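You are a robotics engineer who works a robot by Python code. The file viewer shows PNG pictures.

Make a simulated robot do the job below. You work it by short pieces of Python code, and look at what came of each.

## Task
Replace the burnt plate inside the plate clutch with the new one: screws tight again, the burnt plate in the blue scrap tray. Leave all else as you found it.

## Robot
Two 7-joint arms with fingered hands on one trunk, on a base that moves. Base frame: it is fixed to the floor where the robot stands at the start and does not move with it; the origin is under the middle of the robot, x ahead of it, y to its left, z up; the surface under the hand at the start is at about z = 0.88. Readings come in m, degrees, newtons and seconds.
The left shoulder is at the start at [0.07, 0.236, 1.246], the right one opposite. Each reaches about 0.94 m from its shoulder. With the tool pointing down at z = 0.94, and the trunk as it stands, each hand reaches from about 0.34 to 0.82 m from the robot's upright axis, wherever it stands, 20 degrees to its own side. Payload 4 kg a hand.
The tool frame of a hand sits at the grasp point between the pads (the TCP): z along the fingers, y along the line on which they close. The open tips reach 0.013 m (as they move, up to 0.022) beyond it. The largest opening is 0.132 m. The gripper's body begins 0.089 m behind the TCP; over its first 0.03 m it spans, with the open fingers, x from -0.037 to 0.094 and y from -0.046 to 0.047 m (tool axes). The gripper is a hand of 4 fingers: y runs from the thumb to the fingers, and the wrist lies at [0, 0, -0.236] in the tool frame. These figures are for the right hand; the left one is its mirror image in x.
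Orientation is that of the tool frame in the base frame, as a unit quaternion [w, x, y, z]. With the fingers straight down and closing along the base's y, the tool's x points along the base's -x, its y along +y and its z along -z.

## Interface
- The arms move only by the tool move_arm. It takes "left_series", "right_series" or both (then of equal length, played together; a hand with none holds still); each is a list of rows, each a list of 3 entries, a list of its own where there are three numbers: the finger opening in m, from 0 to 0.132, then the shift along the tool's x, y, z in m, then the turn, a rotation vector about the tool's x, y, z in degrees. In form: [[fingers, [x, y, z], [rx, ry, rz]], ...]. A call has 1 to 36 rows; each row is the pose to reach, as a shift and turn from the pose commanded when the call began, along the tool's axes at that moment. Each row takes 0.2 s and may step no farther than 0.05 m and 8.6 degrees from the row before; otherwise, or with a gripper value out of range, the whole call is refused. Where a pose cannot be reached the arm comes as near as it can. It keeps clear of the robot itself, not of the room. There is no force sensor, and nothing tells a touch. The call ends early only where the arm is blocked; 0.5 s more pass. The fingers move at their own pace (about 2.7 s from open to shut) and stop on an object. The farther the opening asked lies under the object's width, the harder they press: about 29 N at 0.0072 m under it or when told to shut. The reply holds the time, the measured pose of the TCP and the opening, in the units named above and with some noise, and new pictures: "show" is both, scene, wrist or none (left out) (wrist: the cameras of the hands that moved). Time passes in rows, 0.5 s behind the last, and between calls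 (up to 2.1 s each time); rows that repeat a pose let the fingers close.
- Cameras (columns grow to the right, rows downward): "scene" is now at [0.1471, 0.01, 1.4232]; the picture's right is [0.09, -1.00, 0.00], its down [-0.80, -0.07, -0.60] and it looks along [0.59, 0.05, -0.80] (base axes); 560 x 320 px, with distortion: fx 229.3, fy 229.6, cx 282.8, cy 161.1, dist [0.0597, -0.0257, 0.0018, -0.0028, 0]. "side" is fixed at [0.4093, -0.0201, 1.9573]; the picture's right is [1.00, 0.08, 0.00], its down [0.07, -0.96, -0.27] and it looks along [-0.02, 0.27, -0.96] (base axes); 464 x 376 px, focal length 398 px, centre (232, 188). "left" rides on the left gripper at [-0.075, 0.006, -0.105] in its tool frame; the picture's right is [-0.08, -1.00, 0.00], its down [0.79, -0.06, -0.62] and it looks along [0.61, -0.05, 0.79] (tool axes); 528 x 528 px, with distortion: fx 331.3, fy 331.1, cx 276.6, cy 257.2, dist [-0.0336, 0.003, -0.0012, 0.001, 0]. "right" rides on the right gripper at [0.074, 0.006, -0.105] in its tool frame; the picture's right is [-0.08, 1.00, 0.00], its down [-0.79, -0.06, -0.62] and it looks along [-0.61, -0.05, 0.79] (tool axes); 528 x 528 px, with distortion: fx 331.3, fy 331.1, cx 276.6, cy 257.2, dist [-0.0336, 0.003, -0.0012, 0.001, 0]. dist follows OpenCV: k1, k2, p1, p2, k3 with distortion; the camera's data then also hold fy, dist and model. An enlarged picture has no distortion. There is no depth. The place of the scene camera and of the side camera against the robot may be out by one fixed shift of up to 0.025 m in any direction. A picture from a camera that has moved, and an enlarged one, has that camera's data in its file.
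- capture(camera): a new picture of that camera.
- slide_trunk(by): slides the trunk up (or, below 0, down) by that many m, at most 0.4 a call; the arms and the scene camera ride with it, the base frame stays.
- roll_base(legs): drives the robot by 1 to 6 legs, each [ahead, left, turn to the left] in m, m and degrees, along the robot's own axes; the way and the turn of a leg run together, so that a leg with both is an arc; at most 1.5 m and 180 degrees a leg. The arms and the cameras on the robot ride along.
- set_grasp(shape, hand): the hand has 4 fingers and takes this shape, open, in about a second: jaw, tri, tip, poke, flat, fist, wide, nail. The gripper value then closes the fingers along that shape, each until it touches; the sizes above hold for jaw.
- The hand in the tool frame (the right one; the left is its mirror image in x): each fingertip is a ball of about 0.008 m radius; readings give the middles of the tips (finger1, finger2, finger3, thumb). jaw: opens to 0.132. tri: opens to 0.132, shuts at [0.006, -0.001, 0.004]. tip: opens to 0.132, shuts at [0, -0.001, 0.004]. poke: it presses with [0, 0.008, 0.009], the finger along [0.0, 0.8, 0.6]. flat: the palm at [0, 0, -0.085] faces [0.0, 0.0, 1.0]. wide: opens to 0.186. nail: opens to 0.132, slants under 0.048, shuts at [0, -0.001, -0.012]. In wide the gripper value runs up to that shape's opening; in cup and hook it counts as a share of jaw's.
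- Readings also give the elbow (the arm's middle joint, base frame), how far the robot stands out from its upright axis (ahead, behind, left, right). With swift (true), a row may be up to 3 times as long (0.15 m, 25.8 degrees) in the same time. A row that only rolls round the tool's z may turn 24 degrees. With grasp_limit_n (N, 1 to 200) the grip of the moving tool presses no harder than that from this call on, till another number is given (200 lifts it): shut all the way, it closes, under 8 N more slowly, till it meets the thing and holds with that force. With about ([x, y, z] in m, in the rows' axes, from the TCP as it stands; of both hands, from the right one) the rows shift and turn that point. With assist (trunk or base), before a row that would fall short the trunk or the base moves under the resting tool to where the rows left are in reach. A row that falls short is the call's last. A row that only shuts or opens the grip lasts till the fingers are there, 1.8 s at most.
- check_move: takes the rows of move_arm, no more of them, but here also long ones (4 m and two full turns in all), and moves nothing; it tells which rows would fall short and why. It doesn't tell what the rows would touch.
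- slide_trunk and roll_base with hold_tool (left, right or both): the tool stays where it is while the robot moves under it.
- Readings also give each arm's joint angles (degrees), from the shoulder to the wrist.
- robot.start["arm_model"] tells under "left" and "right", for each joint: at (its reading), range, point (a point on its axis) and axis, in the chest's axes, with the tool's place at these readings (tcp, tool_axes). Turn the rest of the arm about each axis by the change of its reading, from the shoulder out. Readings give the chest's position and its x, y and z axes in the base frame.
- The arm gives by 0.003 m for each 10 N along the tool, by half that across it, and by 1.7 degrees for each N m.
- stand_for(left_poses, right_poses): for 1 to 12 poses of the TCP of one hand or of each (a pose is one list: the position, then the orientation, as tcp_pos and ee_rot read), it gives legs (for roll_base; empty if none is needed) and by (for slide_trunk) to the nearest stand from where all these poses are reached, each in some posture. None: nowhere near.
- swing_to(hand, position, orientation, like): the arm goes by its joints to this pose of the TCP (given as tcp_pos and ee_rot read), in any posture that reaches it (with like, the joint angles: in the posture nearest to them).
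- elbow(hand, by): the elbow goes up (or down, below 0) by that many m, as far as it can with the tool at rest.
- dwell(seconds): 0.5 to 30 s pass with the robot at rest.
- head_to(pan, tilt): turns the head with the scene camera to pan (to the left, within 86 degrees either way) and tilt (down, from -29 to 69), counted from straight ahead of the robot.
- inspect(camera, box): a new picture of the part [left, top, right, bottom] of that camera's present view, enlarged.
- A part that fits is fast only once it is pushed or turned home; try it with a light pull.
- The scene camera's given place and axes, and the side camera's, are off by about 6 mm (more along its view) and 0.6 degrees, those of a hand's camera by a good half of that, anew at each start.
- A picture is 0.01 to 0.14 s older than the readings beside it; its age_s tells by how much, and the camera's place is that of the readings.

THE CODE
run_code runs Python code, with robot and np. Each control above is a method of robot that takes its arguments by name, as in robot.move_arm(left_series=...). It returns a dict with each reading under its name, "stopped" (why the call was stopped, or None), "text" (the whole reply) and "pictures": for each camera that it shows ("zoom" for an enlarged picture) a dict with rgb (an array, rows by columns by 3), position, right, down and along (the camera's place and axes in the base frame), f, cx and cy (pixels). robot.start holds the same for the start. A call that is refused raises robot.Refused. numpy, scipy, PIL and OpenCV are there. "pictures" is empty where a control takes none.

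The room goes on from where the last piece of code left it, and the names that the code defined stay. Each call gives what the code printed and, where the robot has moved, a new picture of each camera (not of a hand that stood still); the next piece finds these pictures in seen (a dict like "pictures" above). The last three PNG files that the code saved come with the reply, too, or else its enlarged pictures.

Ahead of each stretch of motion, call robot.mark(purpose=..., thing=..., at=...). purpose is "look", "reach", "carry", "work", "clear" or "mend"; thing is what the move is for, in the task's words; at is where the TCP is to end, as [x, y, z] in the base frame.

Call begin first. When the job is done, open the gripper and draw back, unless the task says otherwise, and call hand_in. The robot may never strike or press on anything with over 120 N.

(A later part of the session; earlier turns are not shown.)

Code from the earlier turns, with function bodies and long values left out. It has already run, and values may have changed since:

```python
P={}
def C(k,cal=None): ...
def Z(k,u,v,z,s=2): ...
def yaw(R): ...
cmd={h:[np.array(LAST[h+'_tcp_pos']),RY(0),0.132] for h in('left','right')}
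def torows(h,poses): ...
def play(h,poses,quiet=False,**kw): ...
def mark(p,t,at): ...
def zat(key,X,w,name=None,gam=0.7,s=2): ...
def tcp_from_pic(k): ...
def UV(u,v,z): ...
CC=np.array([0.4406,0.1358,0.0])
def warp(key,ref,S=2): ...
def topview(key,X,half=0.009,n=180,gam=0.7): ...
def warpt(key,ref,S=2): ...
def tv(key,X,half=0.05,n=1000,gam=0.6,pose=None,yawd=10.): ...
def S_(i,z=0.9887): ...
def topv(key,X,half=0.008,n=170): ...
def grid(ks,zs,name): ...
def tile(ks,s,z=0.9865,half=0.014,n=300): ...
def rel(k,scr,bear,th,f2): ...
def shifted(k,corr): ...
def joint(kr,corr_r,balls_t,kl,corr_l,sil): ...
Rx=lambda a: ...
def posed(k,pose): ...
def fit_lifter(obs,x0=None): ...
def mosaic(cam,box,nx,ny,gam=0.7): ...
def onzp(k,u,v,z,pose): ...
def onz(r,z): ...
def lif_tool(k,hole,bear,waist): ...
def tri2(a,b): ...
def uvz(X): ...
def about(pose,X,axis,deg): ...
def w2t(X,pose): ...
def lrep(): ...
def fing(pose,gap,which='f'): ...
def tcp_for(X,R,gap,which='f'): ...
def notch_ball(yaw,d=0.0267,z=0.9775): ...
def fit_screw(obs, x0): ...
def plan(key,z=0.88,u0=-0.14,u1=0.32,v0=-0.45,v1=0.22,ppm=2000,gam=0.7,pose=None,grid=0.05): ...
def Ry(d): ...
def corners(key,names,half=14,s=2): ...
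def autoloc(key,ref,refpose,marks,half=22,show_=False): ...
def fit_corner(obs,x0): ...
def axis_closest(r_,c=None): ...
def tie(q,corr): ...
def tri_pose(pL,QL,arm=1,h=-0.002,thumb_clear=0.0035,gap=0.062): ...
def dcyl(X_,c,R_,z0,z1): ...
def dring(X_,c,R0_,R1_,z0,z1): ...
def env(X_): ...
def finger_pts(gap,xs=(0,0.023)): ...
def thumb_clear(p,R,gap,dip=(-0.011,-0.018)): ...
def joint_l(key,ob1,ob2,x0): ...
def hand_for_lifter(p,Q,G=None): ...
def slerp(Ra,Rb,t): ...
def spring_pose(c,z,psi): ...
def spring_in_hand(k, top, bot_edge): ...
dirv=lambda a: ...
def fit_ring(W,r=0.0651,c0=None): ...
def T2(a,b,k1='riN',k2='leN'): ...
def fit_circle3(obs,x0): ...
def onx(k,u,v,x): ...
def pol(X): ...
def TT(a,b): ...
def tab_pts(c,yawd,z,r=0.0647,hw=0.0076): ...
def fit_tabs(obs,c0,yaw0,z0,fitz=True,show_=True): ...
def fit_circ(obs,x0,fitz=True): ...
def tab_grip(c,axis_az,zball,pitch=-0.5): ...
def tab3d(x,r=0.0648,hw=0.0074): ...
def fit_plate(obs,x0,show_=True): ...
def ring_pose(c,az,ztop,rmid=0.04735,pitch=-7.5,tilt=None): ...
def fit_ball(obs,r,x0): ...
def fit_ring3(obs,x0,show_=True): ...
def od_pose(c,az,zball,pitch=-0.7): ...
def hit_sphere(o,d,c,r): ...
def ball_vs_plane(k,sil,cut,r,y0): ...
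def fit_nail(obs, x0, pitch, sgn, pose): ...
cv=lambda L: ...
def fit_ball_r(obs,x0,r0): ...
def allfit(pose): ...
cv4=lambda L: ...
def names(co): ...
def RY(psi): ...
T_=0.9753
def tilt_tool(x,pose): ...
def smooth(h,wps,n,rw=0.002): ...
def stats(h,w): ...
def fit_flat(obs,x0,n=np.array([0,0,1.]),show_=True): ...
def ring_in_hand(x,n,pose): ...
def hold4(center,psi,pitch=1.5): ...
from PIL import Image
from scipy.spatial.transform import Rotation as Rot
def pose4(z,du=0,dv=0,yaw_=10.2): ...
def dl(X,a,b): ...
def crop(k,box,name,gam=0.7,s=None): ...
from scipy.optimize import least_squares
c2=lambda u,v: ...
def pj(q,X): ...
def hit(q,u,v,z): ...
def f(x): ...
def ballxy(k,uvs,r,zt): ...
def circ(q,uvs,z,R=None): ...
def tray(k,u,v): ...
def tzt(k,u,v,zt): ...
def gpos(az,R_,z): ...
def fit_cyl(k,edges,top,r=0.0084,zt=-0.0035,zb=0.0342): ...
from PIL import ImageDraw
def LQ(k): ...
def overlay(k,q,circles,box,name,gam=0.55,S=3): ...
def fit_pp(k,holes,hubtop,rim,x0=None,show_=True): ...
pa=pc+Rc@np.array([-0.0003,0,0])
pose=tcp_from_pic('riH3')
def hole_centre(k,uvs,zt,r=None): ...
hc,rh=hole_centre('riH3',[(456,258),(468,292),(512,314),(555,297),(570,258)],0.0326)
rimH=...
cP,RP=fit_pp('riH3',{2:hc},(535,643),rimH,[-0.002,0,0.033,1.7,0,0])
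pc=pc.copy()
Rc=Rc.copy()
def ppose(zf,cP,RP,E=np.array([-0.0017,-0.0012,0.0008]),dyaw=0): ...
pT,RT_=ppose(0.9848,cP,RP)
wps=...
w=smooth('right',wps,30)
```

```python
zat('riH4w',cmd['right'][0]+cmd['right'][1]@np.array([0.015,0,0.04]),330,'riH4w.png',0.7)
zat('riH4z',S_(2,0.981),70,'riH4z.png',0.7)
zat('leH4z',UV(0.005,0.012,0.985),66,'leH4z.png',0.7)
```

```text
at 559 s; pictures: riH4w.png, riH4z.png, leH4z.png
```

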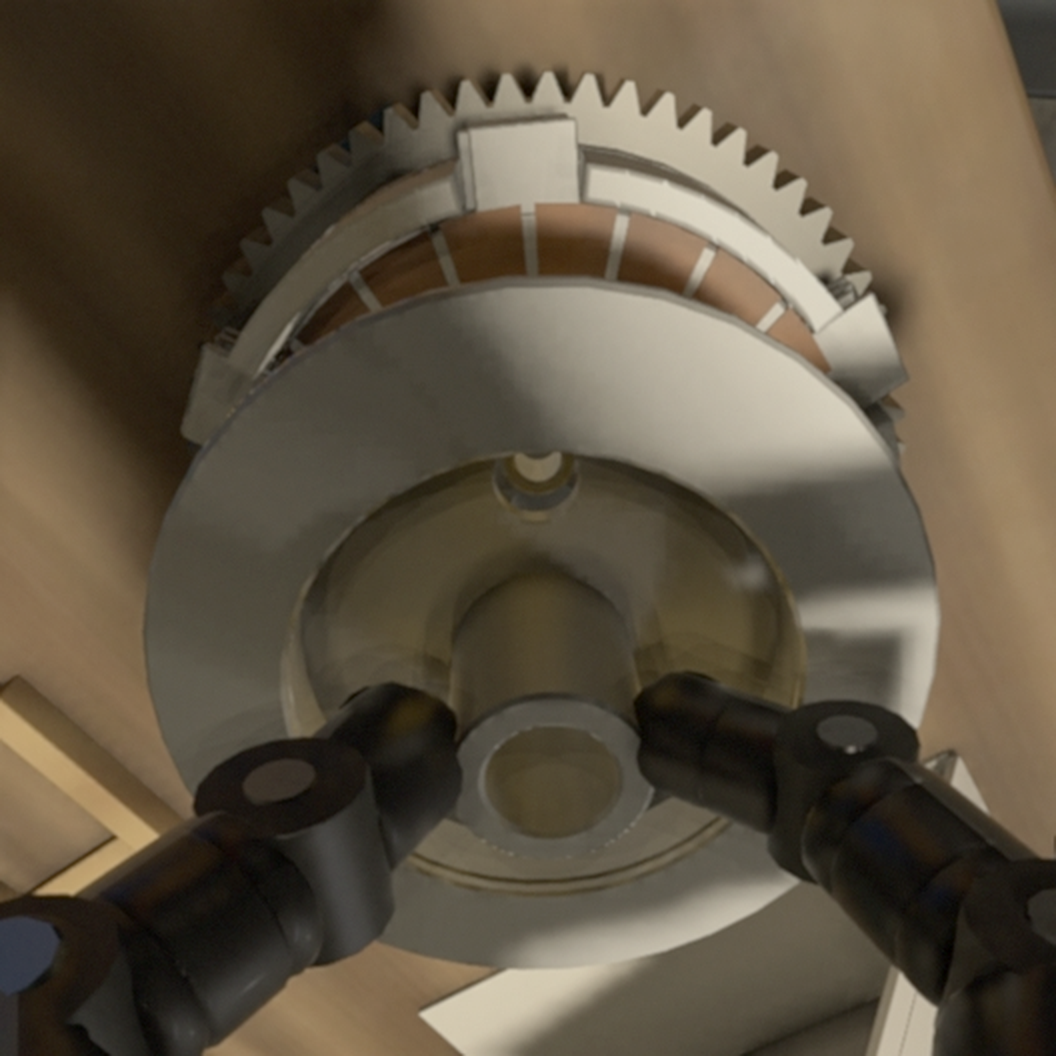

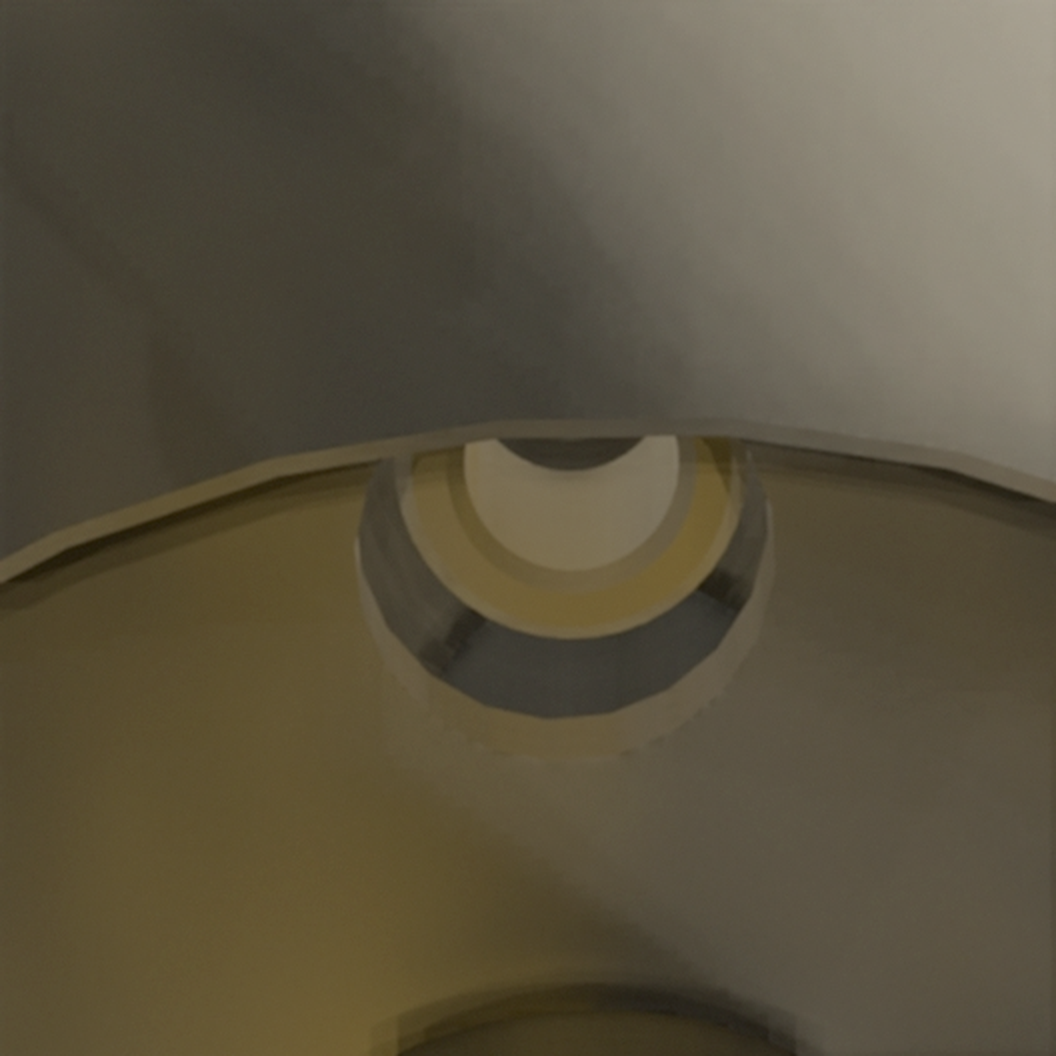

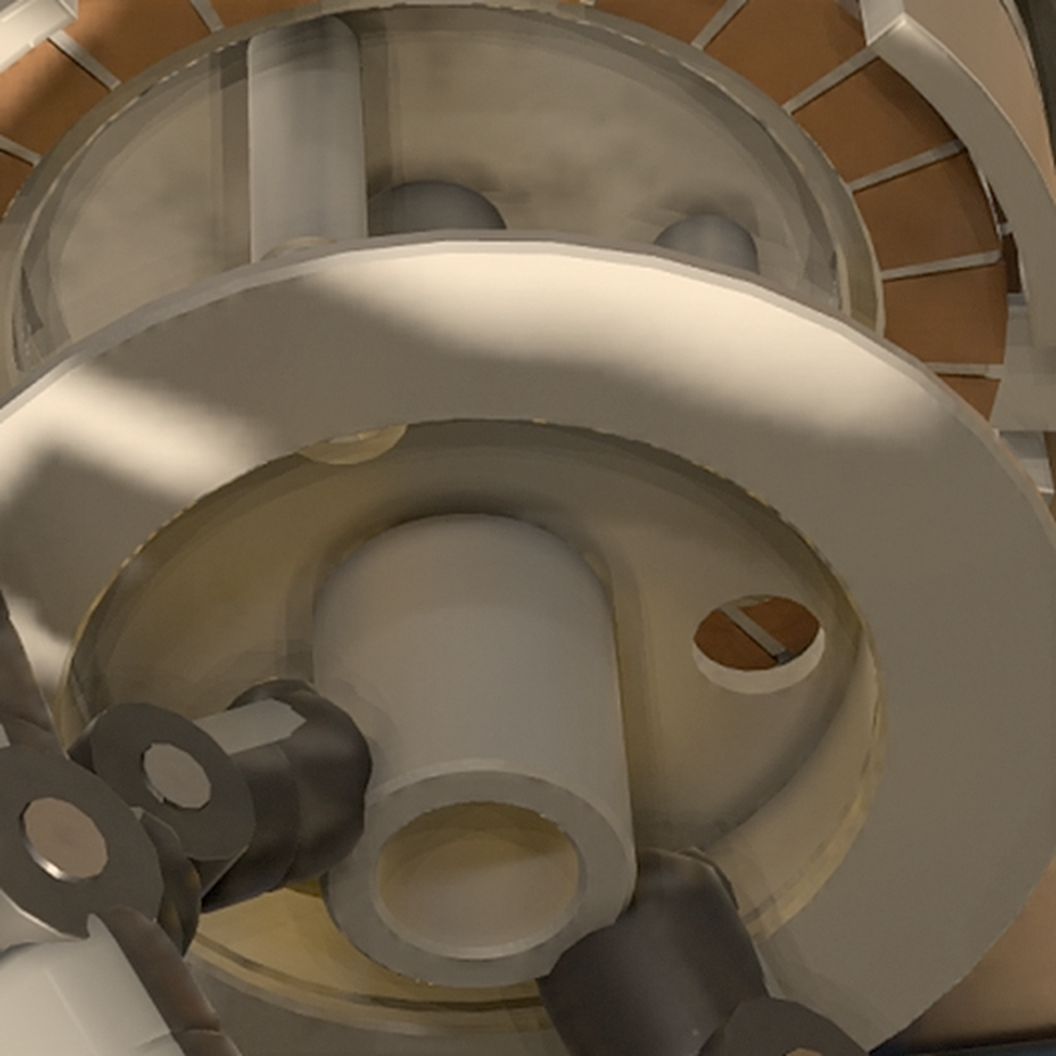

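```python
qC=tie(C('leC8'),[(S_(1,T_),444,514),(S_(0,T_),701,639),(S_(2,T_),426,741)])
WC={n:hit(qC,*uv,0.9536) for n,uv in dict(a=(400,241),b=(404,266),c=(686,275),d=(694,254),e=(780,326),f=(797,311),g=(299,314),h=(289,290)).items()}
print({n:(round(np.hypot(*(X-CC)[:2])*1000,1),round(np.degrees(np.arctan2(*(X-CC)[1::-1]))-10,1)) for n,X in WC.items()})
qL=tie(C('leH4'),[(WC['a'],397,137),(WC['b'],407,164),(WC['c'],683,171),(WC['d'],691,148),(WC['e'],773,222),(WC['f'],792,205)])
qLz=tie(C('leH4z'),[(WC['e'],871,50),(WC['f'],905,22)])
# right camera: post 2 top
qz=C('riH4z')
post2,rp,res=circ(qz,[(402,485),(425,560),(490,617),(570,639),(655,617),(720,560),(745,480)],T_); print('post2 seen',uvz(post2).round(2),rp,res,'known',uvz(S_(2,T_)).round(2))
qz=dict(qz); qz['position']=qz['position']+(S_(2,T_)-post2)
qw=dict(C('riH4w')); pw=hit(qw,*pj(C('riH4w'),S_(2,T_)),T_)
hole_edge=[(356,555),(370,640),(420,705),(490,748),(570,762),(650,750),(720,700),(765,620),(774,550)]
def fit_world(obs,x0,show_=True):
    def model(x):
        Rm=Rot.from_rotvec([np.radians(x[3]),np.radians(x[4]),0]).as_matrix()@Rot.from_euler('z',x[5]+10,degrees=True).as_matrix()
        return np.array(x[:3]),Rm
    def f(x):
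        c,Rm=model(x); r=[]
        for kind,q,arg,data,wt in obs:
            if kind=='pt': r+=list((pj(q,c+Rm@np.array(arg))-data)*wt)
            else:
                cc,R_=arg
                for u,v in data:
                    d=q['along']+q['right']*((u/2-0.25-q['cx'])/q['f'])+q['down']*((v/2-0.25-q['cy'])/q['f'])
                    o=Rm.T@(q['position']-c); d=Rm.T@d; X=o+d*(cc[2]-o[2])/d[2]; r.append((np.hypot(X[0]-cc[0],X[1]-cc[1])-R_)*5000*wt)
        return np.array(r)
    s=least_squares(f,x0,x_scale=[1e-3]*3+[1]*3,loss='soft_l1',f_scale=2)
    if show_: print('centre',uvz(s.x[:3]).round(2),'tilt',s.x[3:5].round(2),'yaw',round(s.x[5],2),'res',s.fun.round(1))
    return s.x,model(s.x)
HP=lambda i:np.array([0.0269*np.cos(np.radians(120*i)),0.0269*np.sin(np.radians(120*i)),0])
obs=[('circ',qz,(HP(2),0.0058),hole_edge,2),
     ('pt',qLz,HP(0),(759,644),0.7),('circ',qLz,(HP(1),0.0058),[(305,455),(345,464),(385,453),(408,428)],1),('pt',qLz,(0,0,0.0324),(479,879),0.5),
     ('circ',qLz,((0,0,0.01535),0.0356),[(57,700),(110,580),(200,495),(330,438),(470,418),(620,437),(750,495),(845,590),(885,710),(860,830),(790,915),(500,1033),(350,1020),(230,985)],0.7),
     ('circ',qz,((0,0,0.01535),0.0356),[(0,555),(150,495),(280,455),(570,417),(740,419),(950,452)],1)]
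xw,(cw,Rw)=fit_world(obs,[*UV(0,0,0.985),0,0,0])
print('holes - posts',[uvz(cw+Rw@HP(i)).round(2)-uvz(S_(i,T_)).round(2) for i in range(3)])
```

```text
tie mm [1.64 0.39] [ 0.6 -0.1 -0.6  0.7 -0.  -0.7]
{'a': (np.float64(60.7), np.float64(111.0)), 'b': (np.float64(56.2), np.float64(111.8)), 'c': (np.float64(56.4), np.float64(68.6)), 'd': (np.float64(60.3), np.float64(69.3)), 'e': (np.float64(56.5), np.float64(50.9)), 'f': (np.float64(60.1), np.float64(51.1)), 'g': (np.float64(55.8), np.float64(130.1)), 'h': (np.float64(60.2), np.float64(128.6))}
tie mm [ 1.04 -0.1 ] [ 0.4 -0.2 -5.7 -2.3 -0.1 -0.3 -0.   1.8  3.7 -0.5  1.7  1.6]
tie mm [ 0.83 -0.87] [ 2.8 -1.6 -2.8  1.6]
post2 seen [-14.4 -22.5 975.3] 0.0051740909752759 [-0.   0.1 -0.  -0.  -0.   0.  -0. ] known [-13.4 -23.3 975.3]
centre [  1.2  -0.9 982.9] tilt [-2.63 -1.34] yaw -2.57 res [ 1.8  2.   0.5  0.1  0.4  2.4  2.3  1.7  1.5  0.2  3.3  0.7  0.5  0.6  0.6 -1.6 -1.6  2.6  2.1  2.6  2.2  2.   1.9  2.   2.1  2.5  3.1  1.6  1.9
  0.7  3.5  6.4  6.   6.1  5.5  5.4  5. ]
holes - posts [array([ 1.2, -2.1,  8. ]), array([ 2.4, -0.3,  6.2]), array([ 0.2, -0.2,  8.5])]
at 559 s; pictures: none, as the robot has not moved
```

```python
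qw=dict(C('riH4w')); qw['position']=qw['position']+(S_(2,T_)-hit(C('riH4w'),537,464,T_))
print(pj(qw,S_(2,T_)))
# scale check of riH4w against riH4z through the ray directions
d=(S_(2,T_)-qz['position']); print('expected px in wide', pj(dict(C('riH4w'),position=qz['position']),S_(2,T_)))
qw=dict(C('riH4w'),position=qz['position'])
def ovl(k,q,curves,name,gam=0.6,S=1,box=None):
    im=Image.fromarray((255*(P[k]['rgb']/255.)**gam).astype(np.uint8)).resize((P[k]['rgb'].shape[1]*2*S,P[k]['rgb'].shape[0]*2*S),Image.BICUBIC)
    d=ImageDraw.Draw(im)
    for pts,col in curves:
        for X in pts:
            u,v=pj(q,X)*S; d.ellipse((u-1.2,v-1.2,u+1.2,v+1.2),fill=col)
    (im.crop([int(b*S) for b in box]) if box else im).save(name)
def ring(c,Rm,cc,R_,n=60): return [c+Rm@(np.array(cc)+R_*dirv(a)) for a in np.arange(0,360,360/n)]
def ppcurves(c,Rm): return [(ring(c,Rm,HP(i),0.0058,24),'red') for i in range(3)]+[(ring(c,Rm,(0,0,0.01535),0.0358,90),'cyan'),(ring(c,Rm,(0,0,0.01535),0.0545,120),'cyan'),(ring(c,Rm,(0,0,0.0324),0.013,40),'yellow'),(ring(c,Rm,(0,0,0.0324),0.008,40),'yellow'),(ring(c,Rm,(0,0,0),0.013,40),'lime')]
ovl('riH4w',qw,ppcurves(cw,Rw)+[([X for X in tab3d([CC[0],CC[1],0.947,0,0,10.2])[0].values()],'magenta')],'ov1.png')
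ovl('leH4z',qLz,ppcurves(cw,Rw),'ov2.png')
```

```text
[537. 464.]
expected px in wide [538.3177 459.6818]
at 559 s; pictures: ov1.png, ov2.png
```

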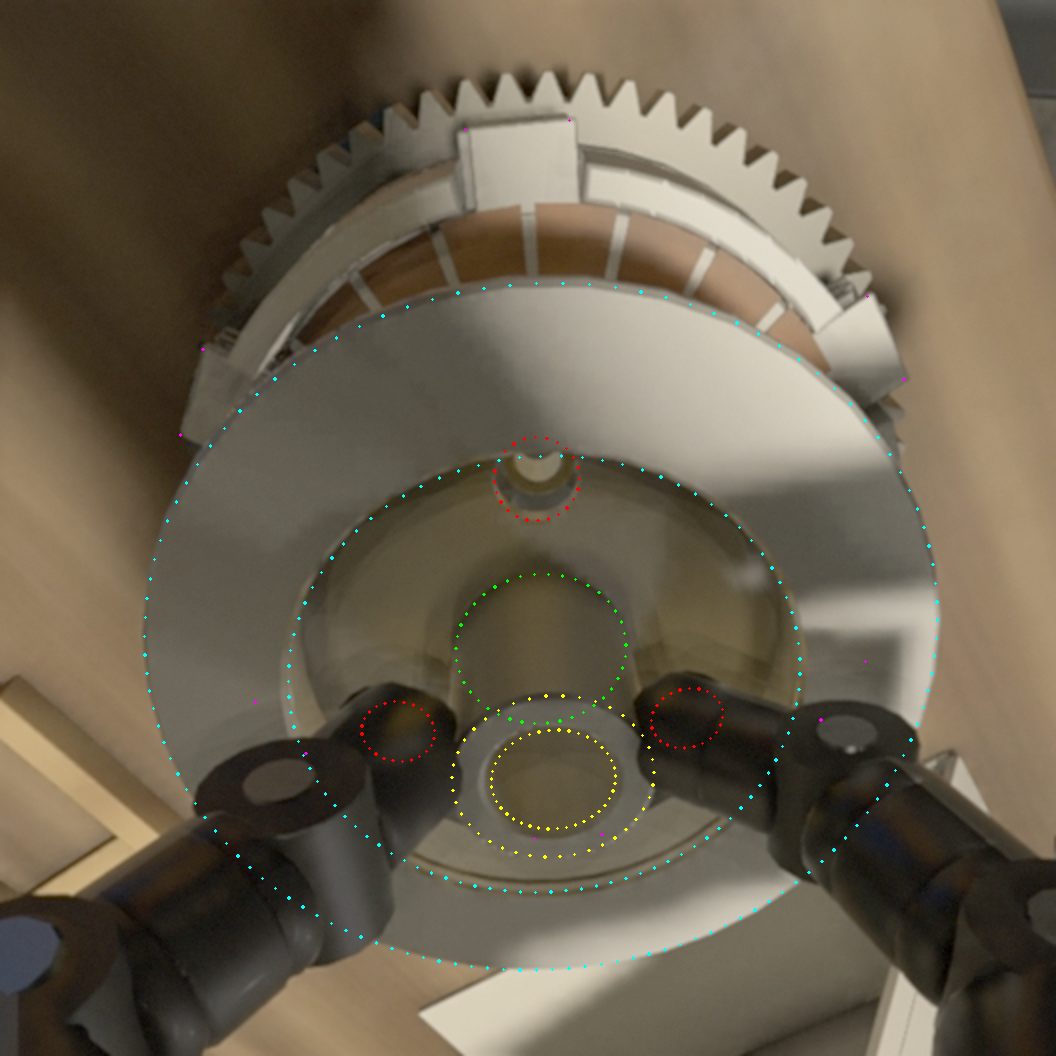

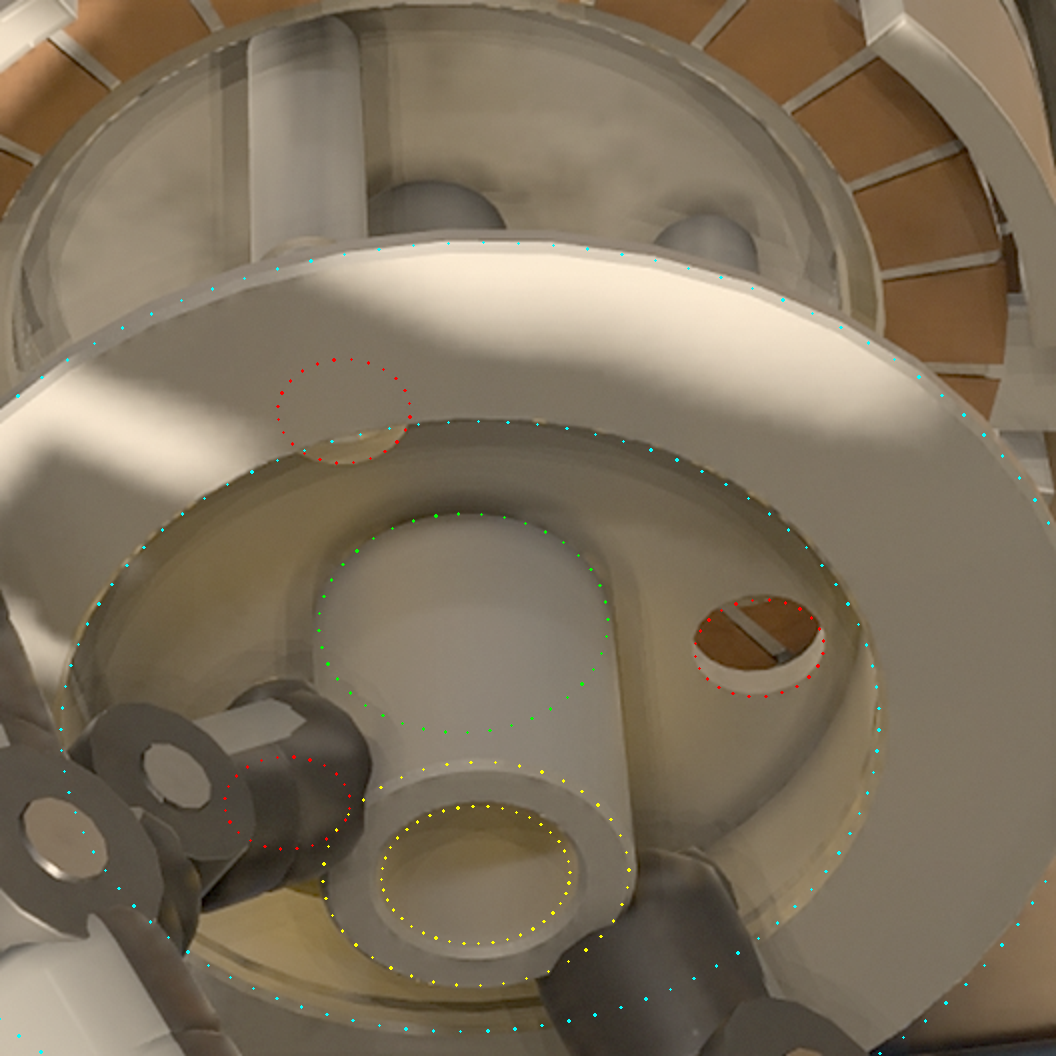

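```python
def retarget(cw,Rw,zf,dyaw=0.0,du=0,dv=0):
    pc,Rc,g=cmd['right']
    Rt=Rot.from_euler('z',10+dyaw,degrees=True).as_matrix()
    D=Rt@Rw.T
    return UV(du,dv,zf)+D@(pc-cw), D@Rc
p1,R1=retarget(cw,Rw,0.9805,-0.5)
print(p1-cmd['right'][0], Rot.from_matrix(cmd['right'][1].T@R1).as_rotvec(degrees=True))
r=play('right',smooth('right',[(p1,R1,0.018)],4))
zat('riH5w',cmd['right'][0]+cmd['right'][1]@np.array([0.015,0,0.04]),330,'riH5w.png',0.7)
zat('riH5z',S_(2,0.978),70,'riH5z.png',0.6)
zat('leH5z',UV(0.005,0.012,0.98),72,'leH5z.png',0.6)
```

```text
[-0.0005 -0.0009 -0.0024] [-2.1633 -1.9807 -2.0872]
right t 560.4 pos [0.4408 0.1345 1.0147] yaw 72.9 err mm [0.0967 0.4699 1.1367] rot err [-0.18  0.2  -0.02] gap 0.0232 stopped None
   tips [[0.0235, 0.0765, 0.0034], [0.0003, 0.0167, 0.0042], [-0.0224, 0.0777, 0.0036], [0.0004, -0.02, 0.0027]] j [117.9, 14.9, -108.8, 108.0, -67.4, 22.9, 38.9] chest [0.0041, 0.0025, 1.2473]
at 560 s; pictures: scene, side, riH5w.png, riH5z.png, leH5z.png
```

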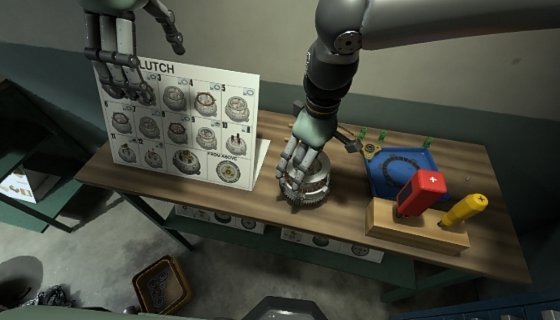

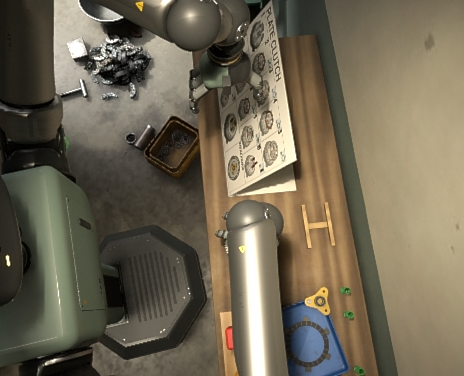

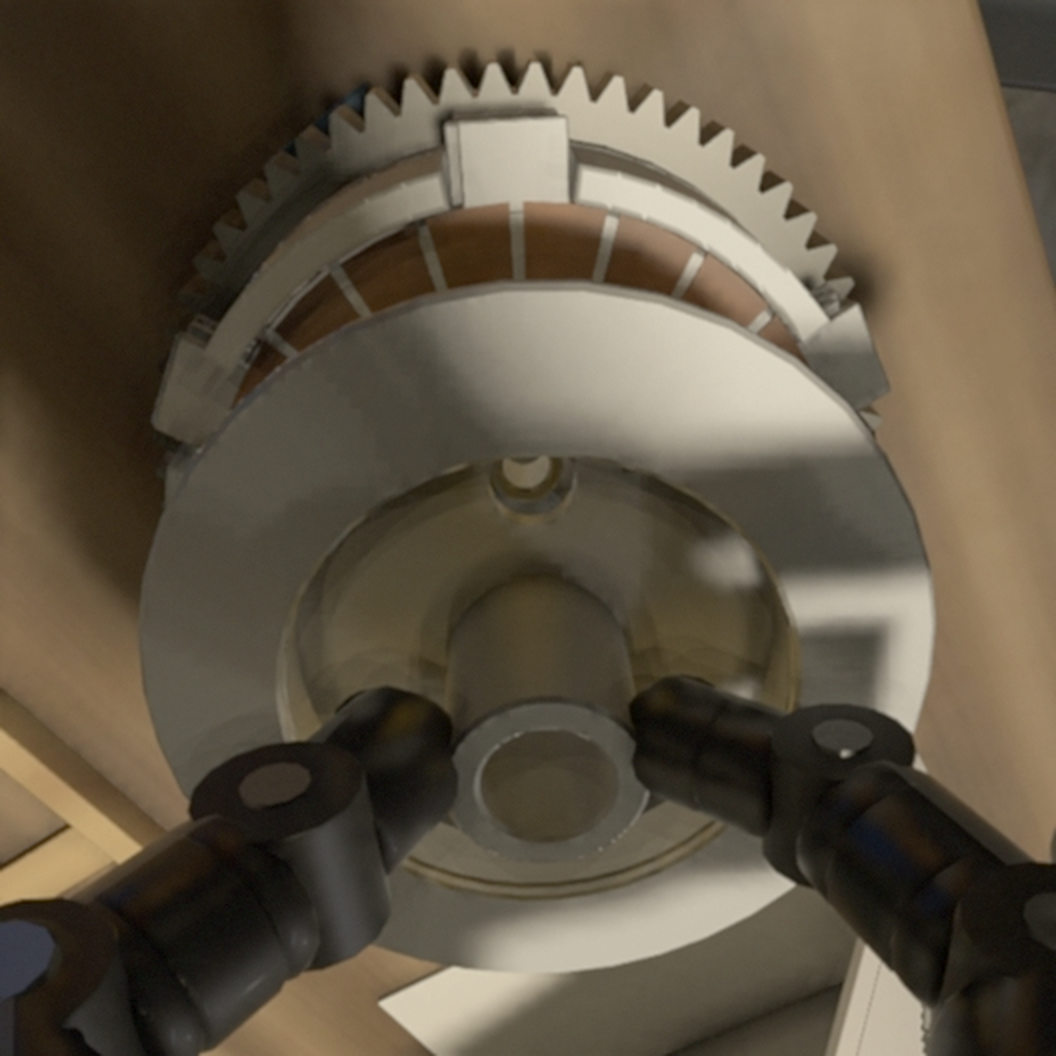

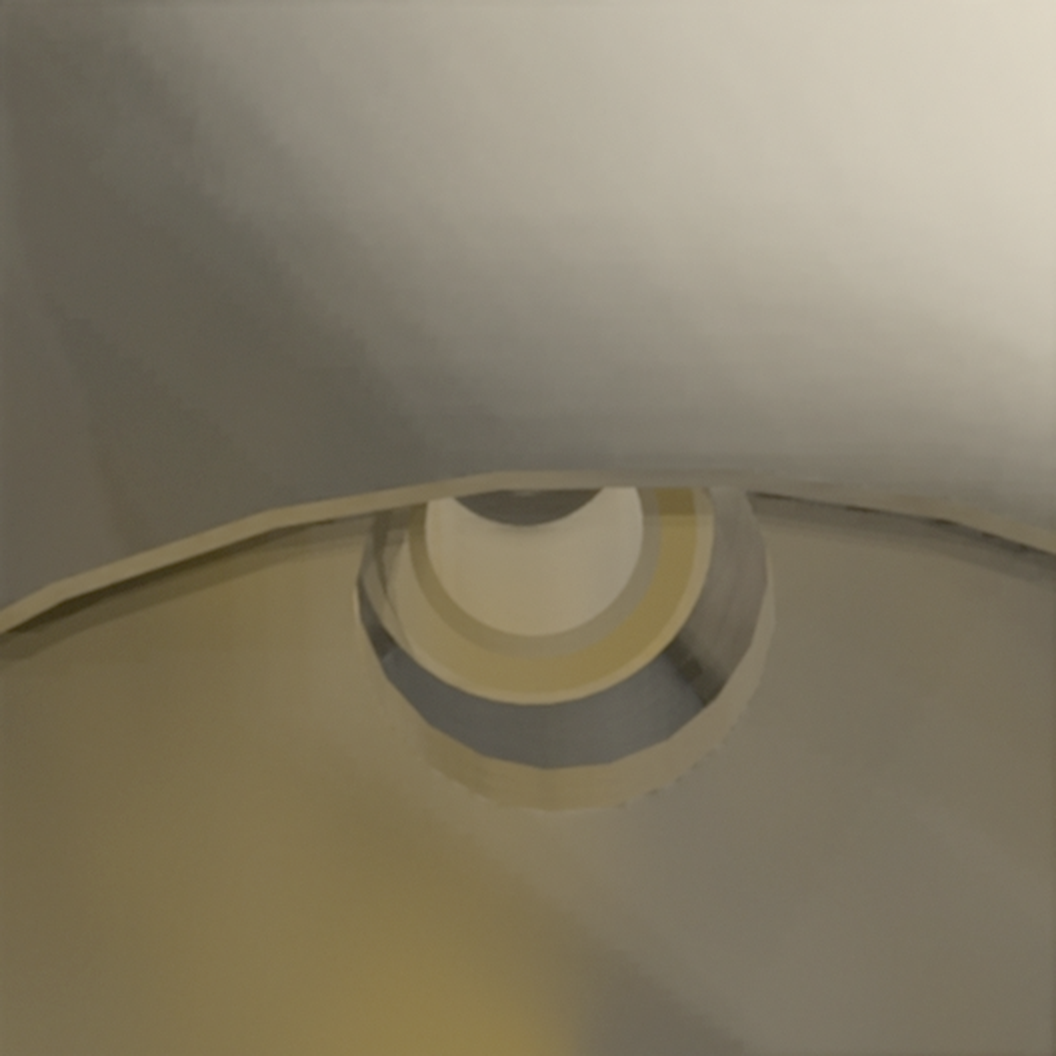

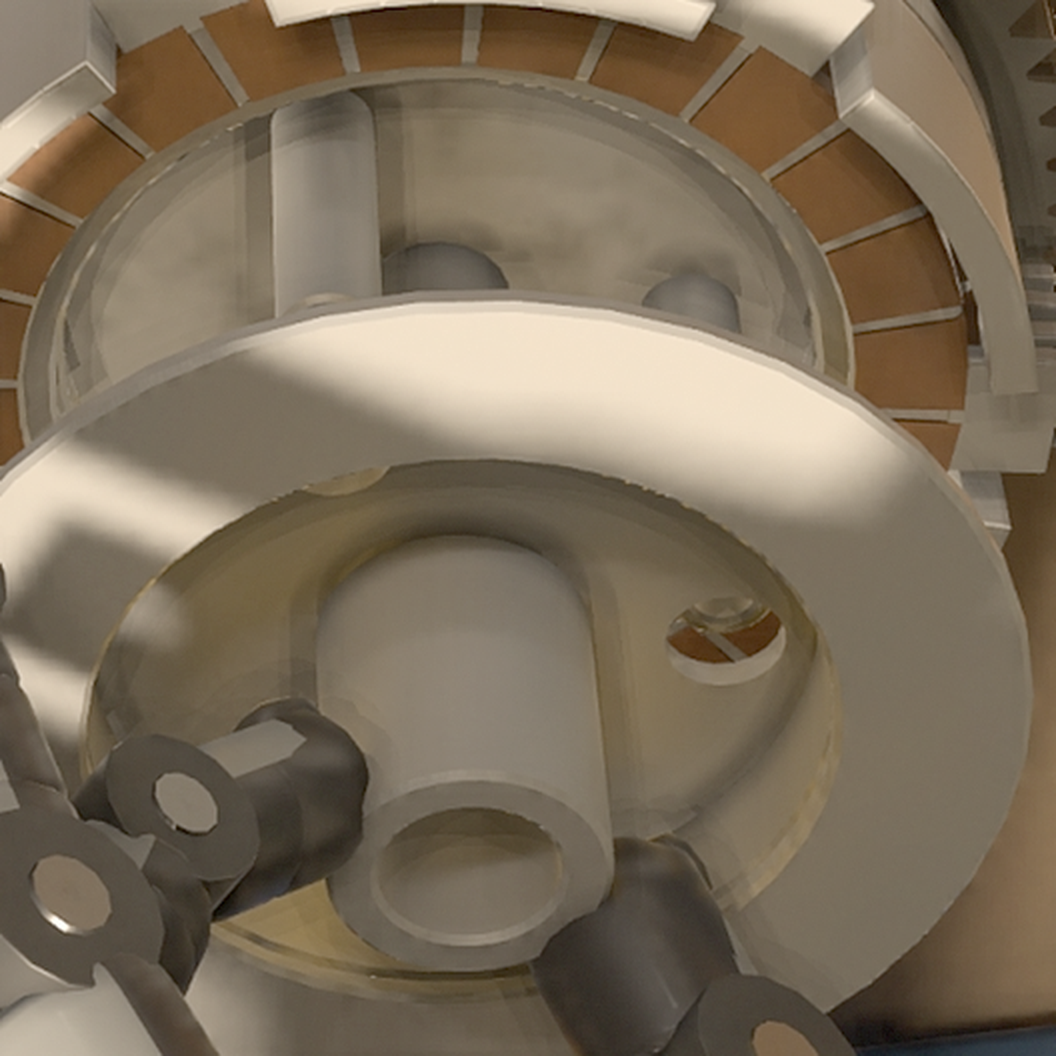

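```python
qz=C('riH5z')
post2,rp,res=circ(qz,[(385,640),(440,682),(490,700),(535,704),(600,692),(670,645),(705,580),(714,520)][1:],T_,0.0052); print('post2 seen',uvz(post2).round(2),res)
bore,rb,res=circ(qz,[(425,540),(440,585),(480,622),(535,636),(590,620),(630,575),(642,525)],T_-0.0004); print('bore',uvz(bore).round(2),rb,res)
qz=dict(qz); qz['position']=qz['position']+(S_(2,T_)-(post2+bore+[0,0,0.0004])/2)
qw=dict(C('riH5w'),position=qz['position']); print(pj(qw,S_(2,T_)))
qLz=tie(C('leH5z'),[(WC['e'],840,119),(WC['f'],873,92),(WC['c'],695,39),(WC['b'],276,27),(WC['g'],115,94),(WC['h'],88,64)])
obs=[('circ',qz,(HP(2),0.0058),[(353,605),(372,690),(420,755),(490,800),(560,811),(650,795),(720,748),(765,665),(775,600)],2),
     ('pt',qLz,HP(0),(727,641),0.7),('circ',qLz,(HP(1),0.0058),[(306,490),(335,496),(365,488),(388,468)],1),('pt',qLz,(0,0,0.0324),(470,873),0.5),
     ('circ',qLz,((0,0,0.01535),0.036),[(78,745),(115,628),(200,540),(320,480),(470,459),(620,478),(740,535),(815,615),(843,720),(820,835),(760,895),(490,1003),(350,992),(240,955)],0.7),
     ('circ',qLz,((0,0,0.01535),0.0545),[(60,440),(200,357),(350,316),(490,305),(650,327),(800,382),(920,460),(1000,560),(1031,700),(1000,830),(930,925),(850,995)],0.5),
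     ('circ',qw,((0,0,0.01535),0.0545),[(139,630),(165,500),(240,405),(350,325),(450,295),(540,287),(660,303),(770,358),(860,430),(915,520),(936,615),(790,895),(660,955),(550,972),(440,963)],0.7),
     ('pt',qw,(0,0,0.0324),(549,782),0.7)]
xw,(cw,Rw)=fit_world(obs,[*UV(0,0,0.981),0,0,0])
print('holes - posts',[uvz(cw+Rw@HP(i)).round(2)-uvz(S_(i,T_)).round(2) for i in range(3)])
posts=[(ring(S_(i,T_),np.eye(3),(0,0,0),0.0052,24),'blue') for i in range(3)]
ovl('leH5z',qLz,ppcurves(cw,Rw)+posts,'ov2.png',0.6,2,(280,420,860,900))
ovl('riH5z',qz,ppcurves(cw,Rw)+posts,'ov1.png')
```

```text
post2 seen [-13.1 -22.2 975.3] [ 0.1 -0.  -0.1 -0.   0.  -0.   0. ]
bore [-13.  -22.2 974.9] 0.0032013344566718337 [ 0.  0. -0.  0.  0. -0.  0.]
[526.2427 466.5182]
tie mm [ 1.17 -0.3 ] [ 3.8 -2.3 -3.2  1.9  5.4  0.  -6.3 -1.7 -5.8  4.3  6.  -2.2]
centre [ -0.3  -0.  982. ] tilt [-0.33  0.67] yaw -0.6 res [ 2.1  0.9 -0.2 -0.1 -0.7  0.1  1.   0.6  1.3 -2.3  0.6 -0.3  0.9  0.5  0.2  0.1  0.1  2.   1.1  1.3  1.9  0.7  1.2  1.6  2.   1.9  6.2  3.4  2.6
  0.3 -0.3 -1.   0.3 -0.1 -0.3 -1.6 -2.1 -0.9  0.1 -0.3 -0.2 -1.4 -1.5 -1.1  1.7  0.3  1.8  0.8  0.3 -0.1 -2.7 -1.1 -0.2  1.   3.6  1.  -0.9 -2.2
 -2.9  4.5]
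holes - posts [array([-0.3, -0.3,  6.3]), array([0. , 0.1, 6.7]), array([-0.6,  0.1,  6.9])]
at 560 s; pictures: ov2.png, ov1.png
```

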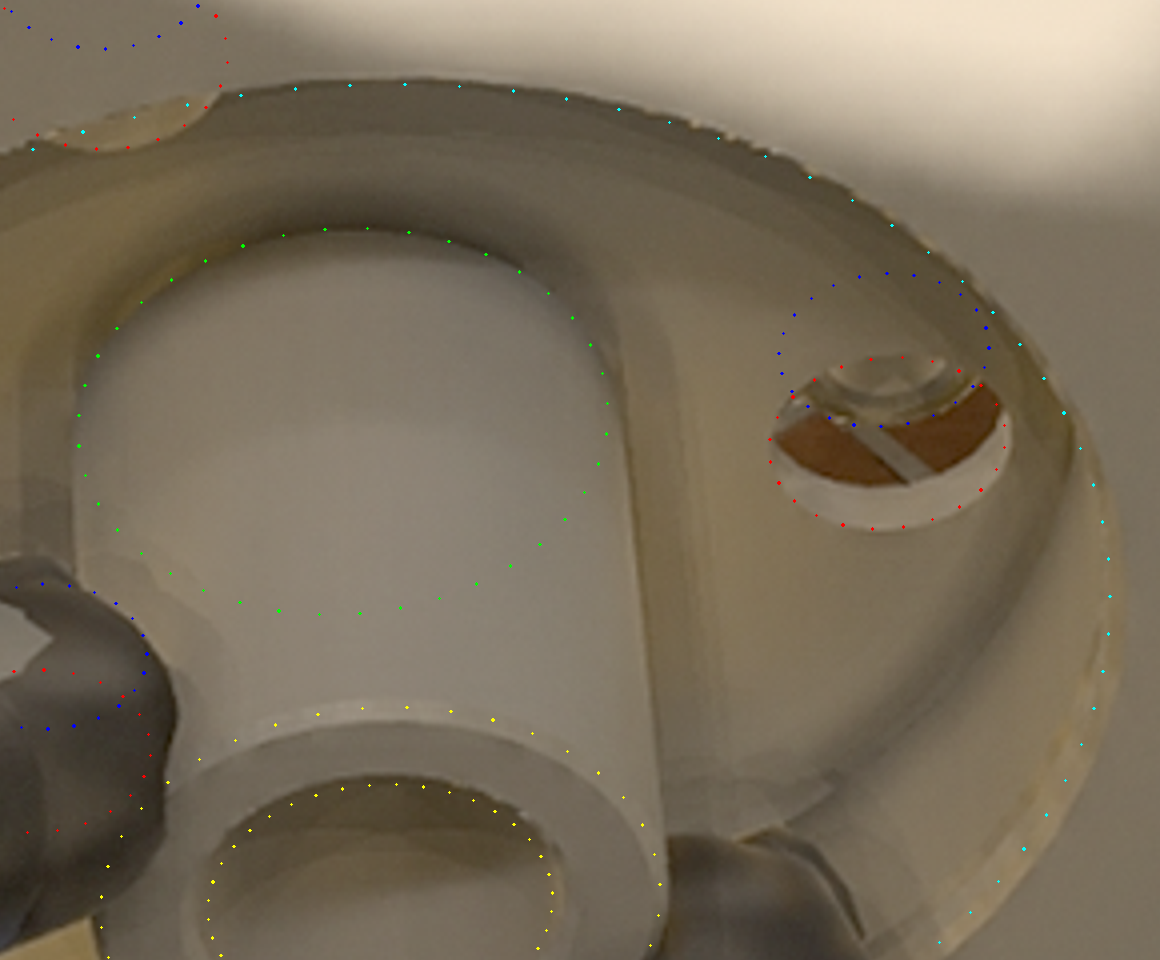

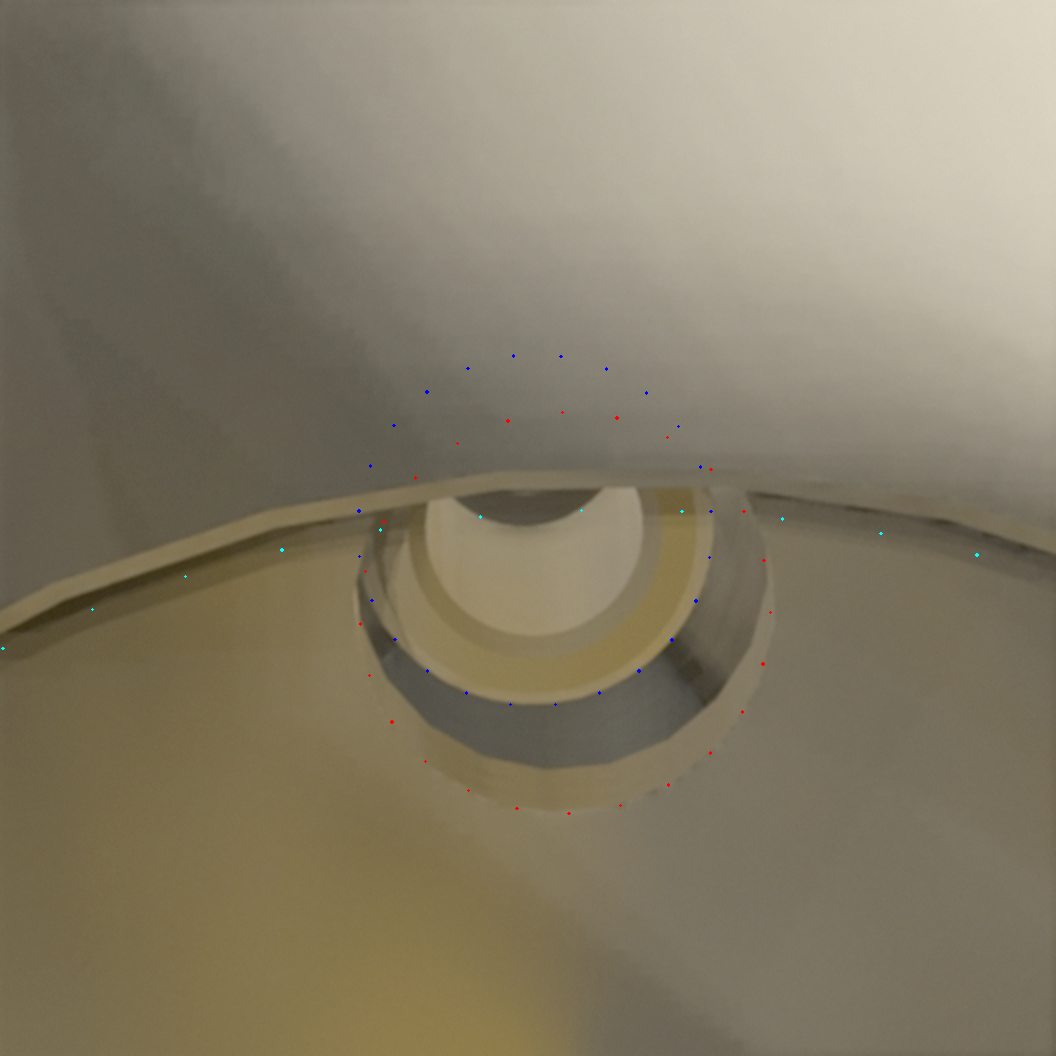

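```python
p1,R1=retarget(cw,Rw,0.979,-0.1); p2=p1+[0,0,-0.010]
mark('carry','pressure plate',p1+[0,0,-0.043])
w=[(cmd['right'][0]*0.5+p1*0.5,R1,0.018),(p1,R1,0.018)]+[(p1+[0,0,-dz],R1,0.018) for dz in [0.0015,0.003,0.005,0.007,0.009,0.010]]
r=play('right',w)
zat('riH6w',cmd['right'][0]+cmd['right'][1]@np.array([0.015,0,0.04]),330,'riH6w.png',0.7)
zat('leH6z',UV(0.005,0.012,0.975),72,'leH6z.png',0.6)
```

```text
right t 562.2 pos [0.4389 0.1352 1.0018] yaw 73.5 err mm [-1.7736  1.2917  1.2052] rot err [-0.15 -0.03  0.12] gap 0.0233 stopped None
   tips [[0.0235, 0.0765, 0.0034], [0.0003, 0.0167, 0.0042], [-0.0224, 0.0777, 0.0036], [0.0004, -0.02, 0.0027]] j [116.6, 14.8, -109.4, 108.9, -66.6, 20.2, 39.1] chest [0.0039, 0.0025, 1.2474]
at 562 s; pictures: scene, right, side, riH6w.png, leH6z.png
```

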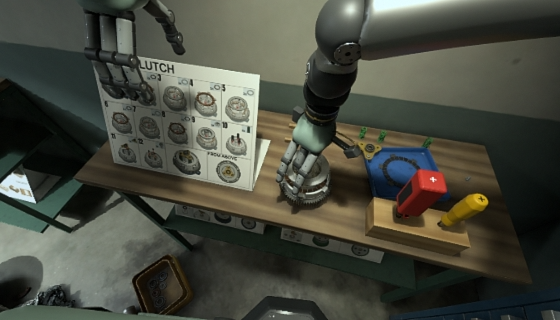

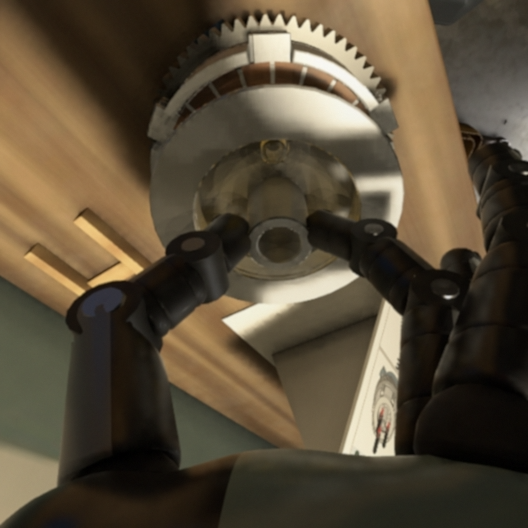

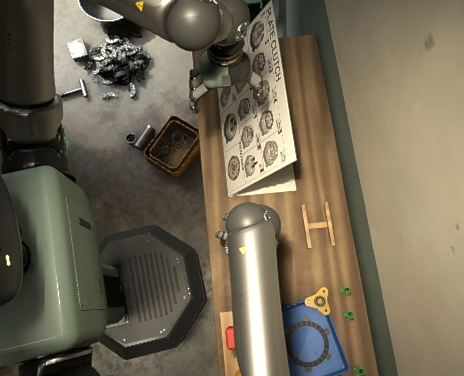

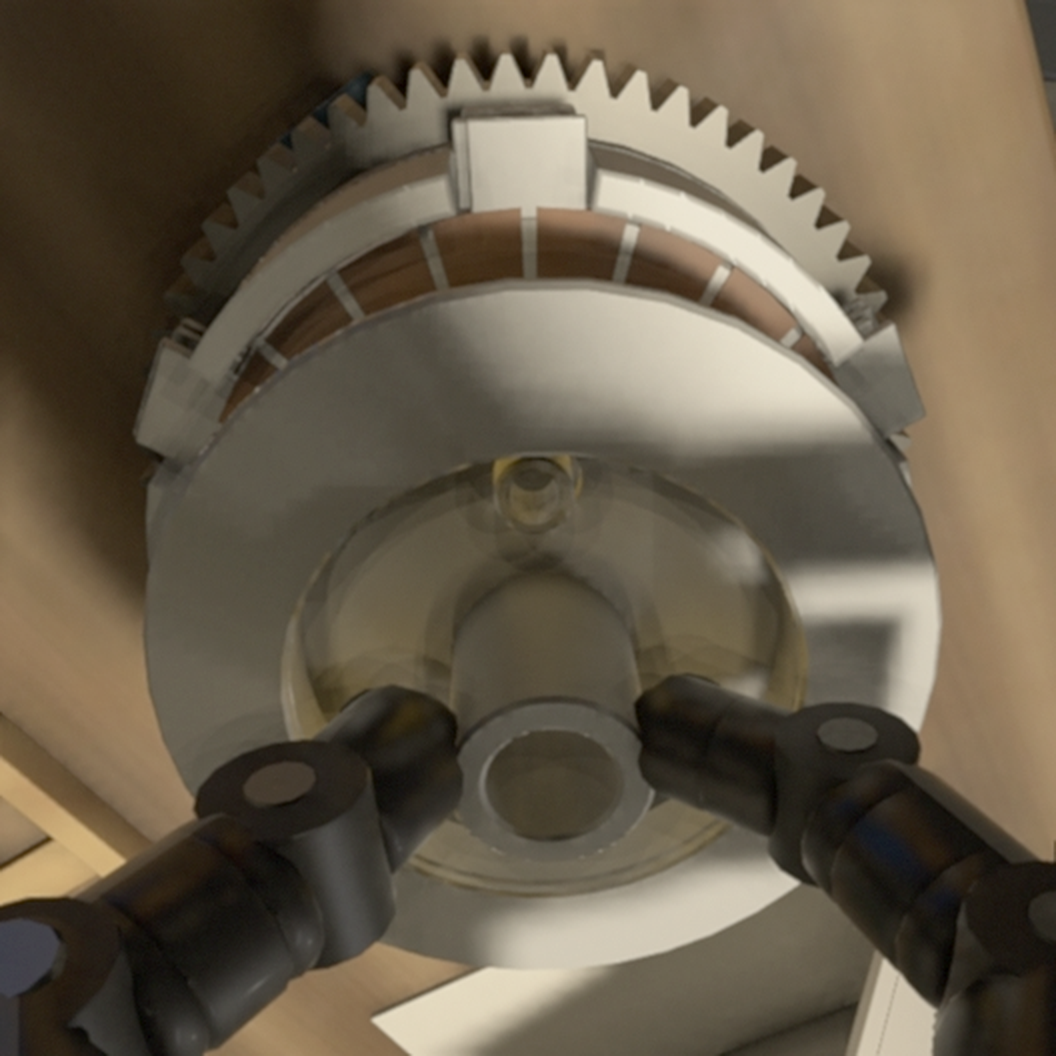

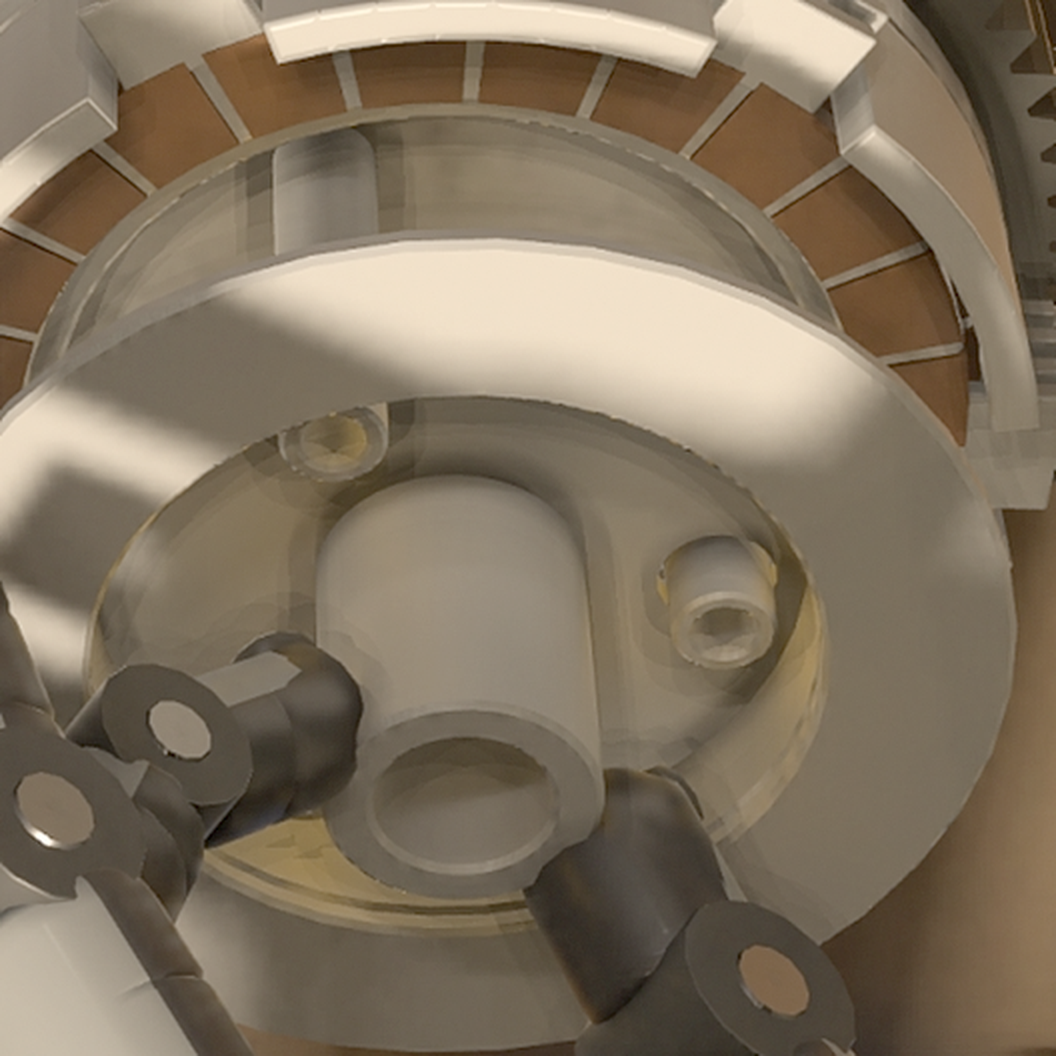

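```python
pc,Rc,g=cmd['right']; pc=pc.copy(); Rc=Rc.copy()
pa=pc+[0.0003,-0.0002,-0.0315]
w=[(pc+(pa-pc)*s,Rc,0.018) for s in [0.04,0.12,0.22,0.32,0.42,0.52,0.62,0.72,0.81,0.89,0.96,1.0]]
r=play('right',w)
zat('riH7w',cmd['right'][0]+cmd['right'][1]@np.array([0.015,0,0.03]),360,'riH7w.png',0.7)
zat('leH7',UV(0,0,0.955),100,'leH7.png',0.6)
```

```text
right t 564.8 pos [0.44   0.1321 0.9754] yaw 73.4 err mm [-0.9736 -1.6083  6.3052] rot err [-0.02 -0.21 -0.04] gap 0.0235 stopped None
   tips [[0.0235, 0.0765, 0.0034], [0.0013, 0.0184, 0.0056], [-0.0224, 0.0777, 0.0036], [0.0009, -0.0184, 0.0022]] j [113.7, 14.6, -111.0, 108.9, -65.4, 16.8, 38.9] chest [0.0021, 0.0013, 1.2466]
at 565 s; pictures: scene, right, side, riH7w.png, leH7.png
```

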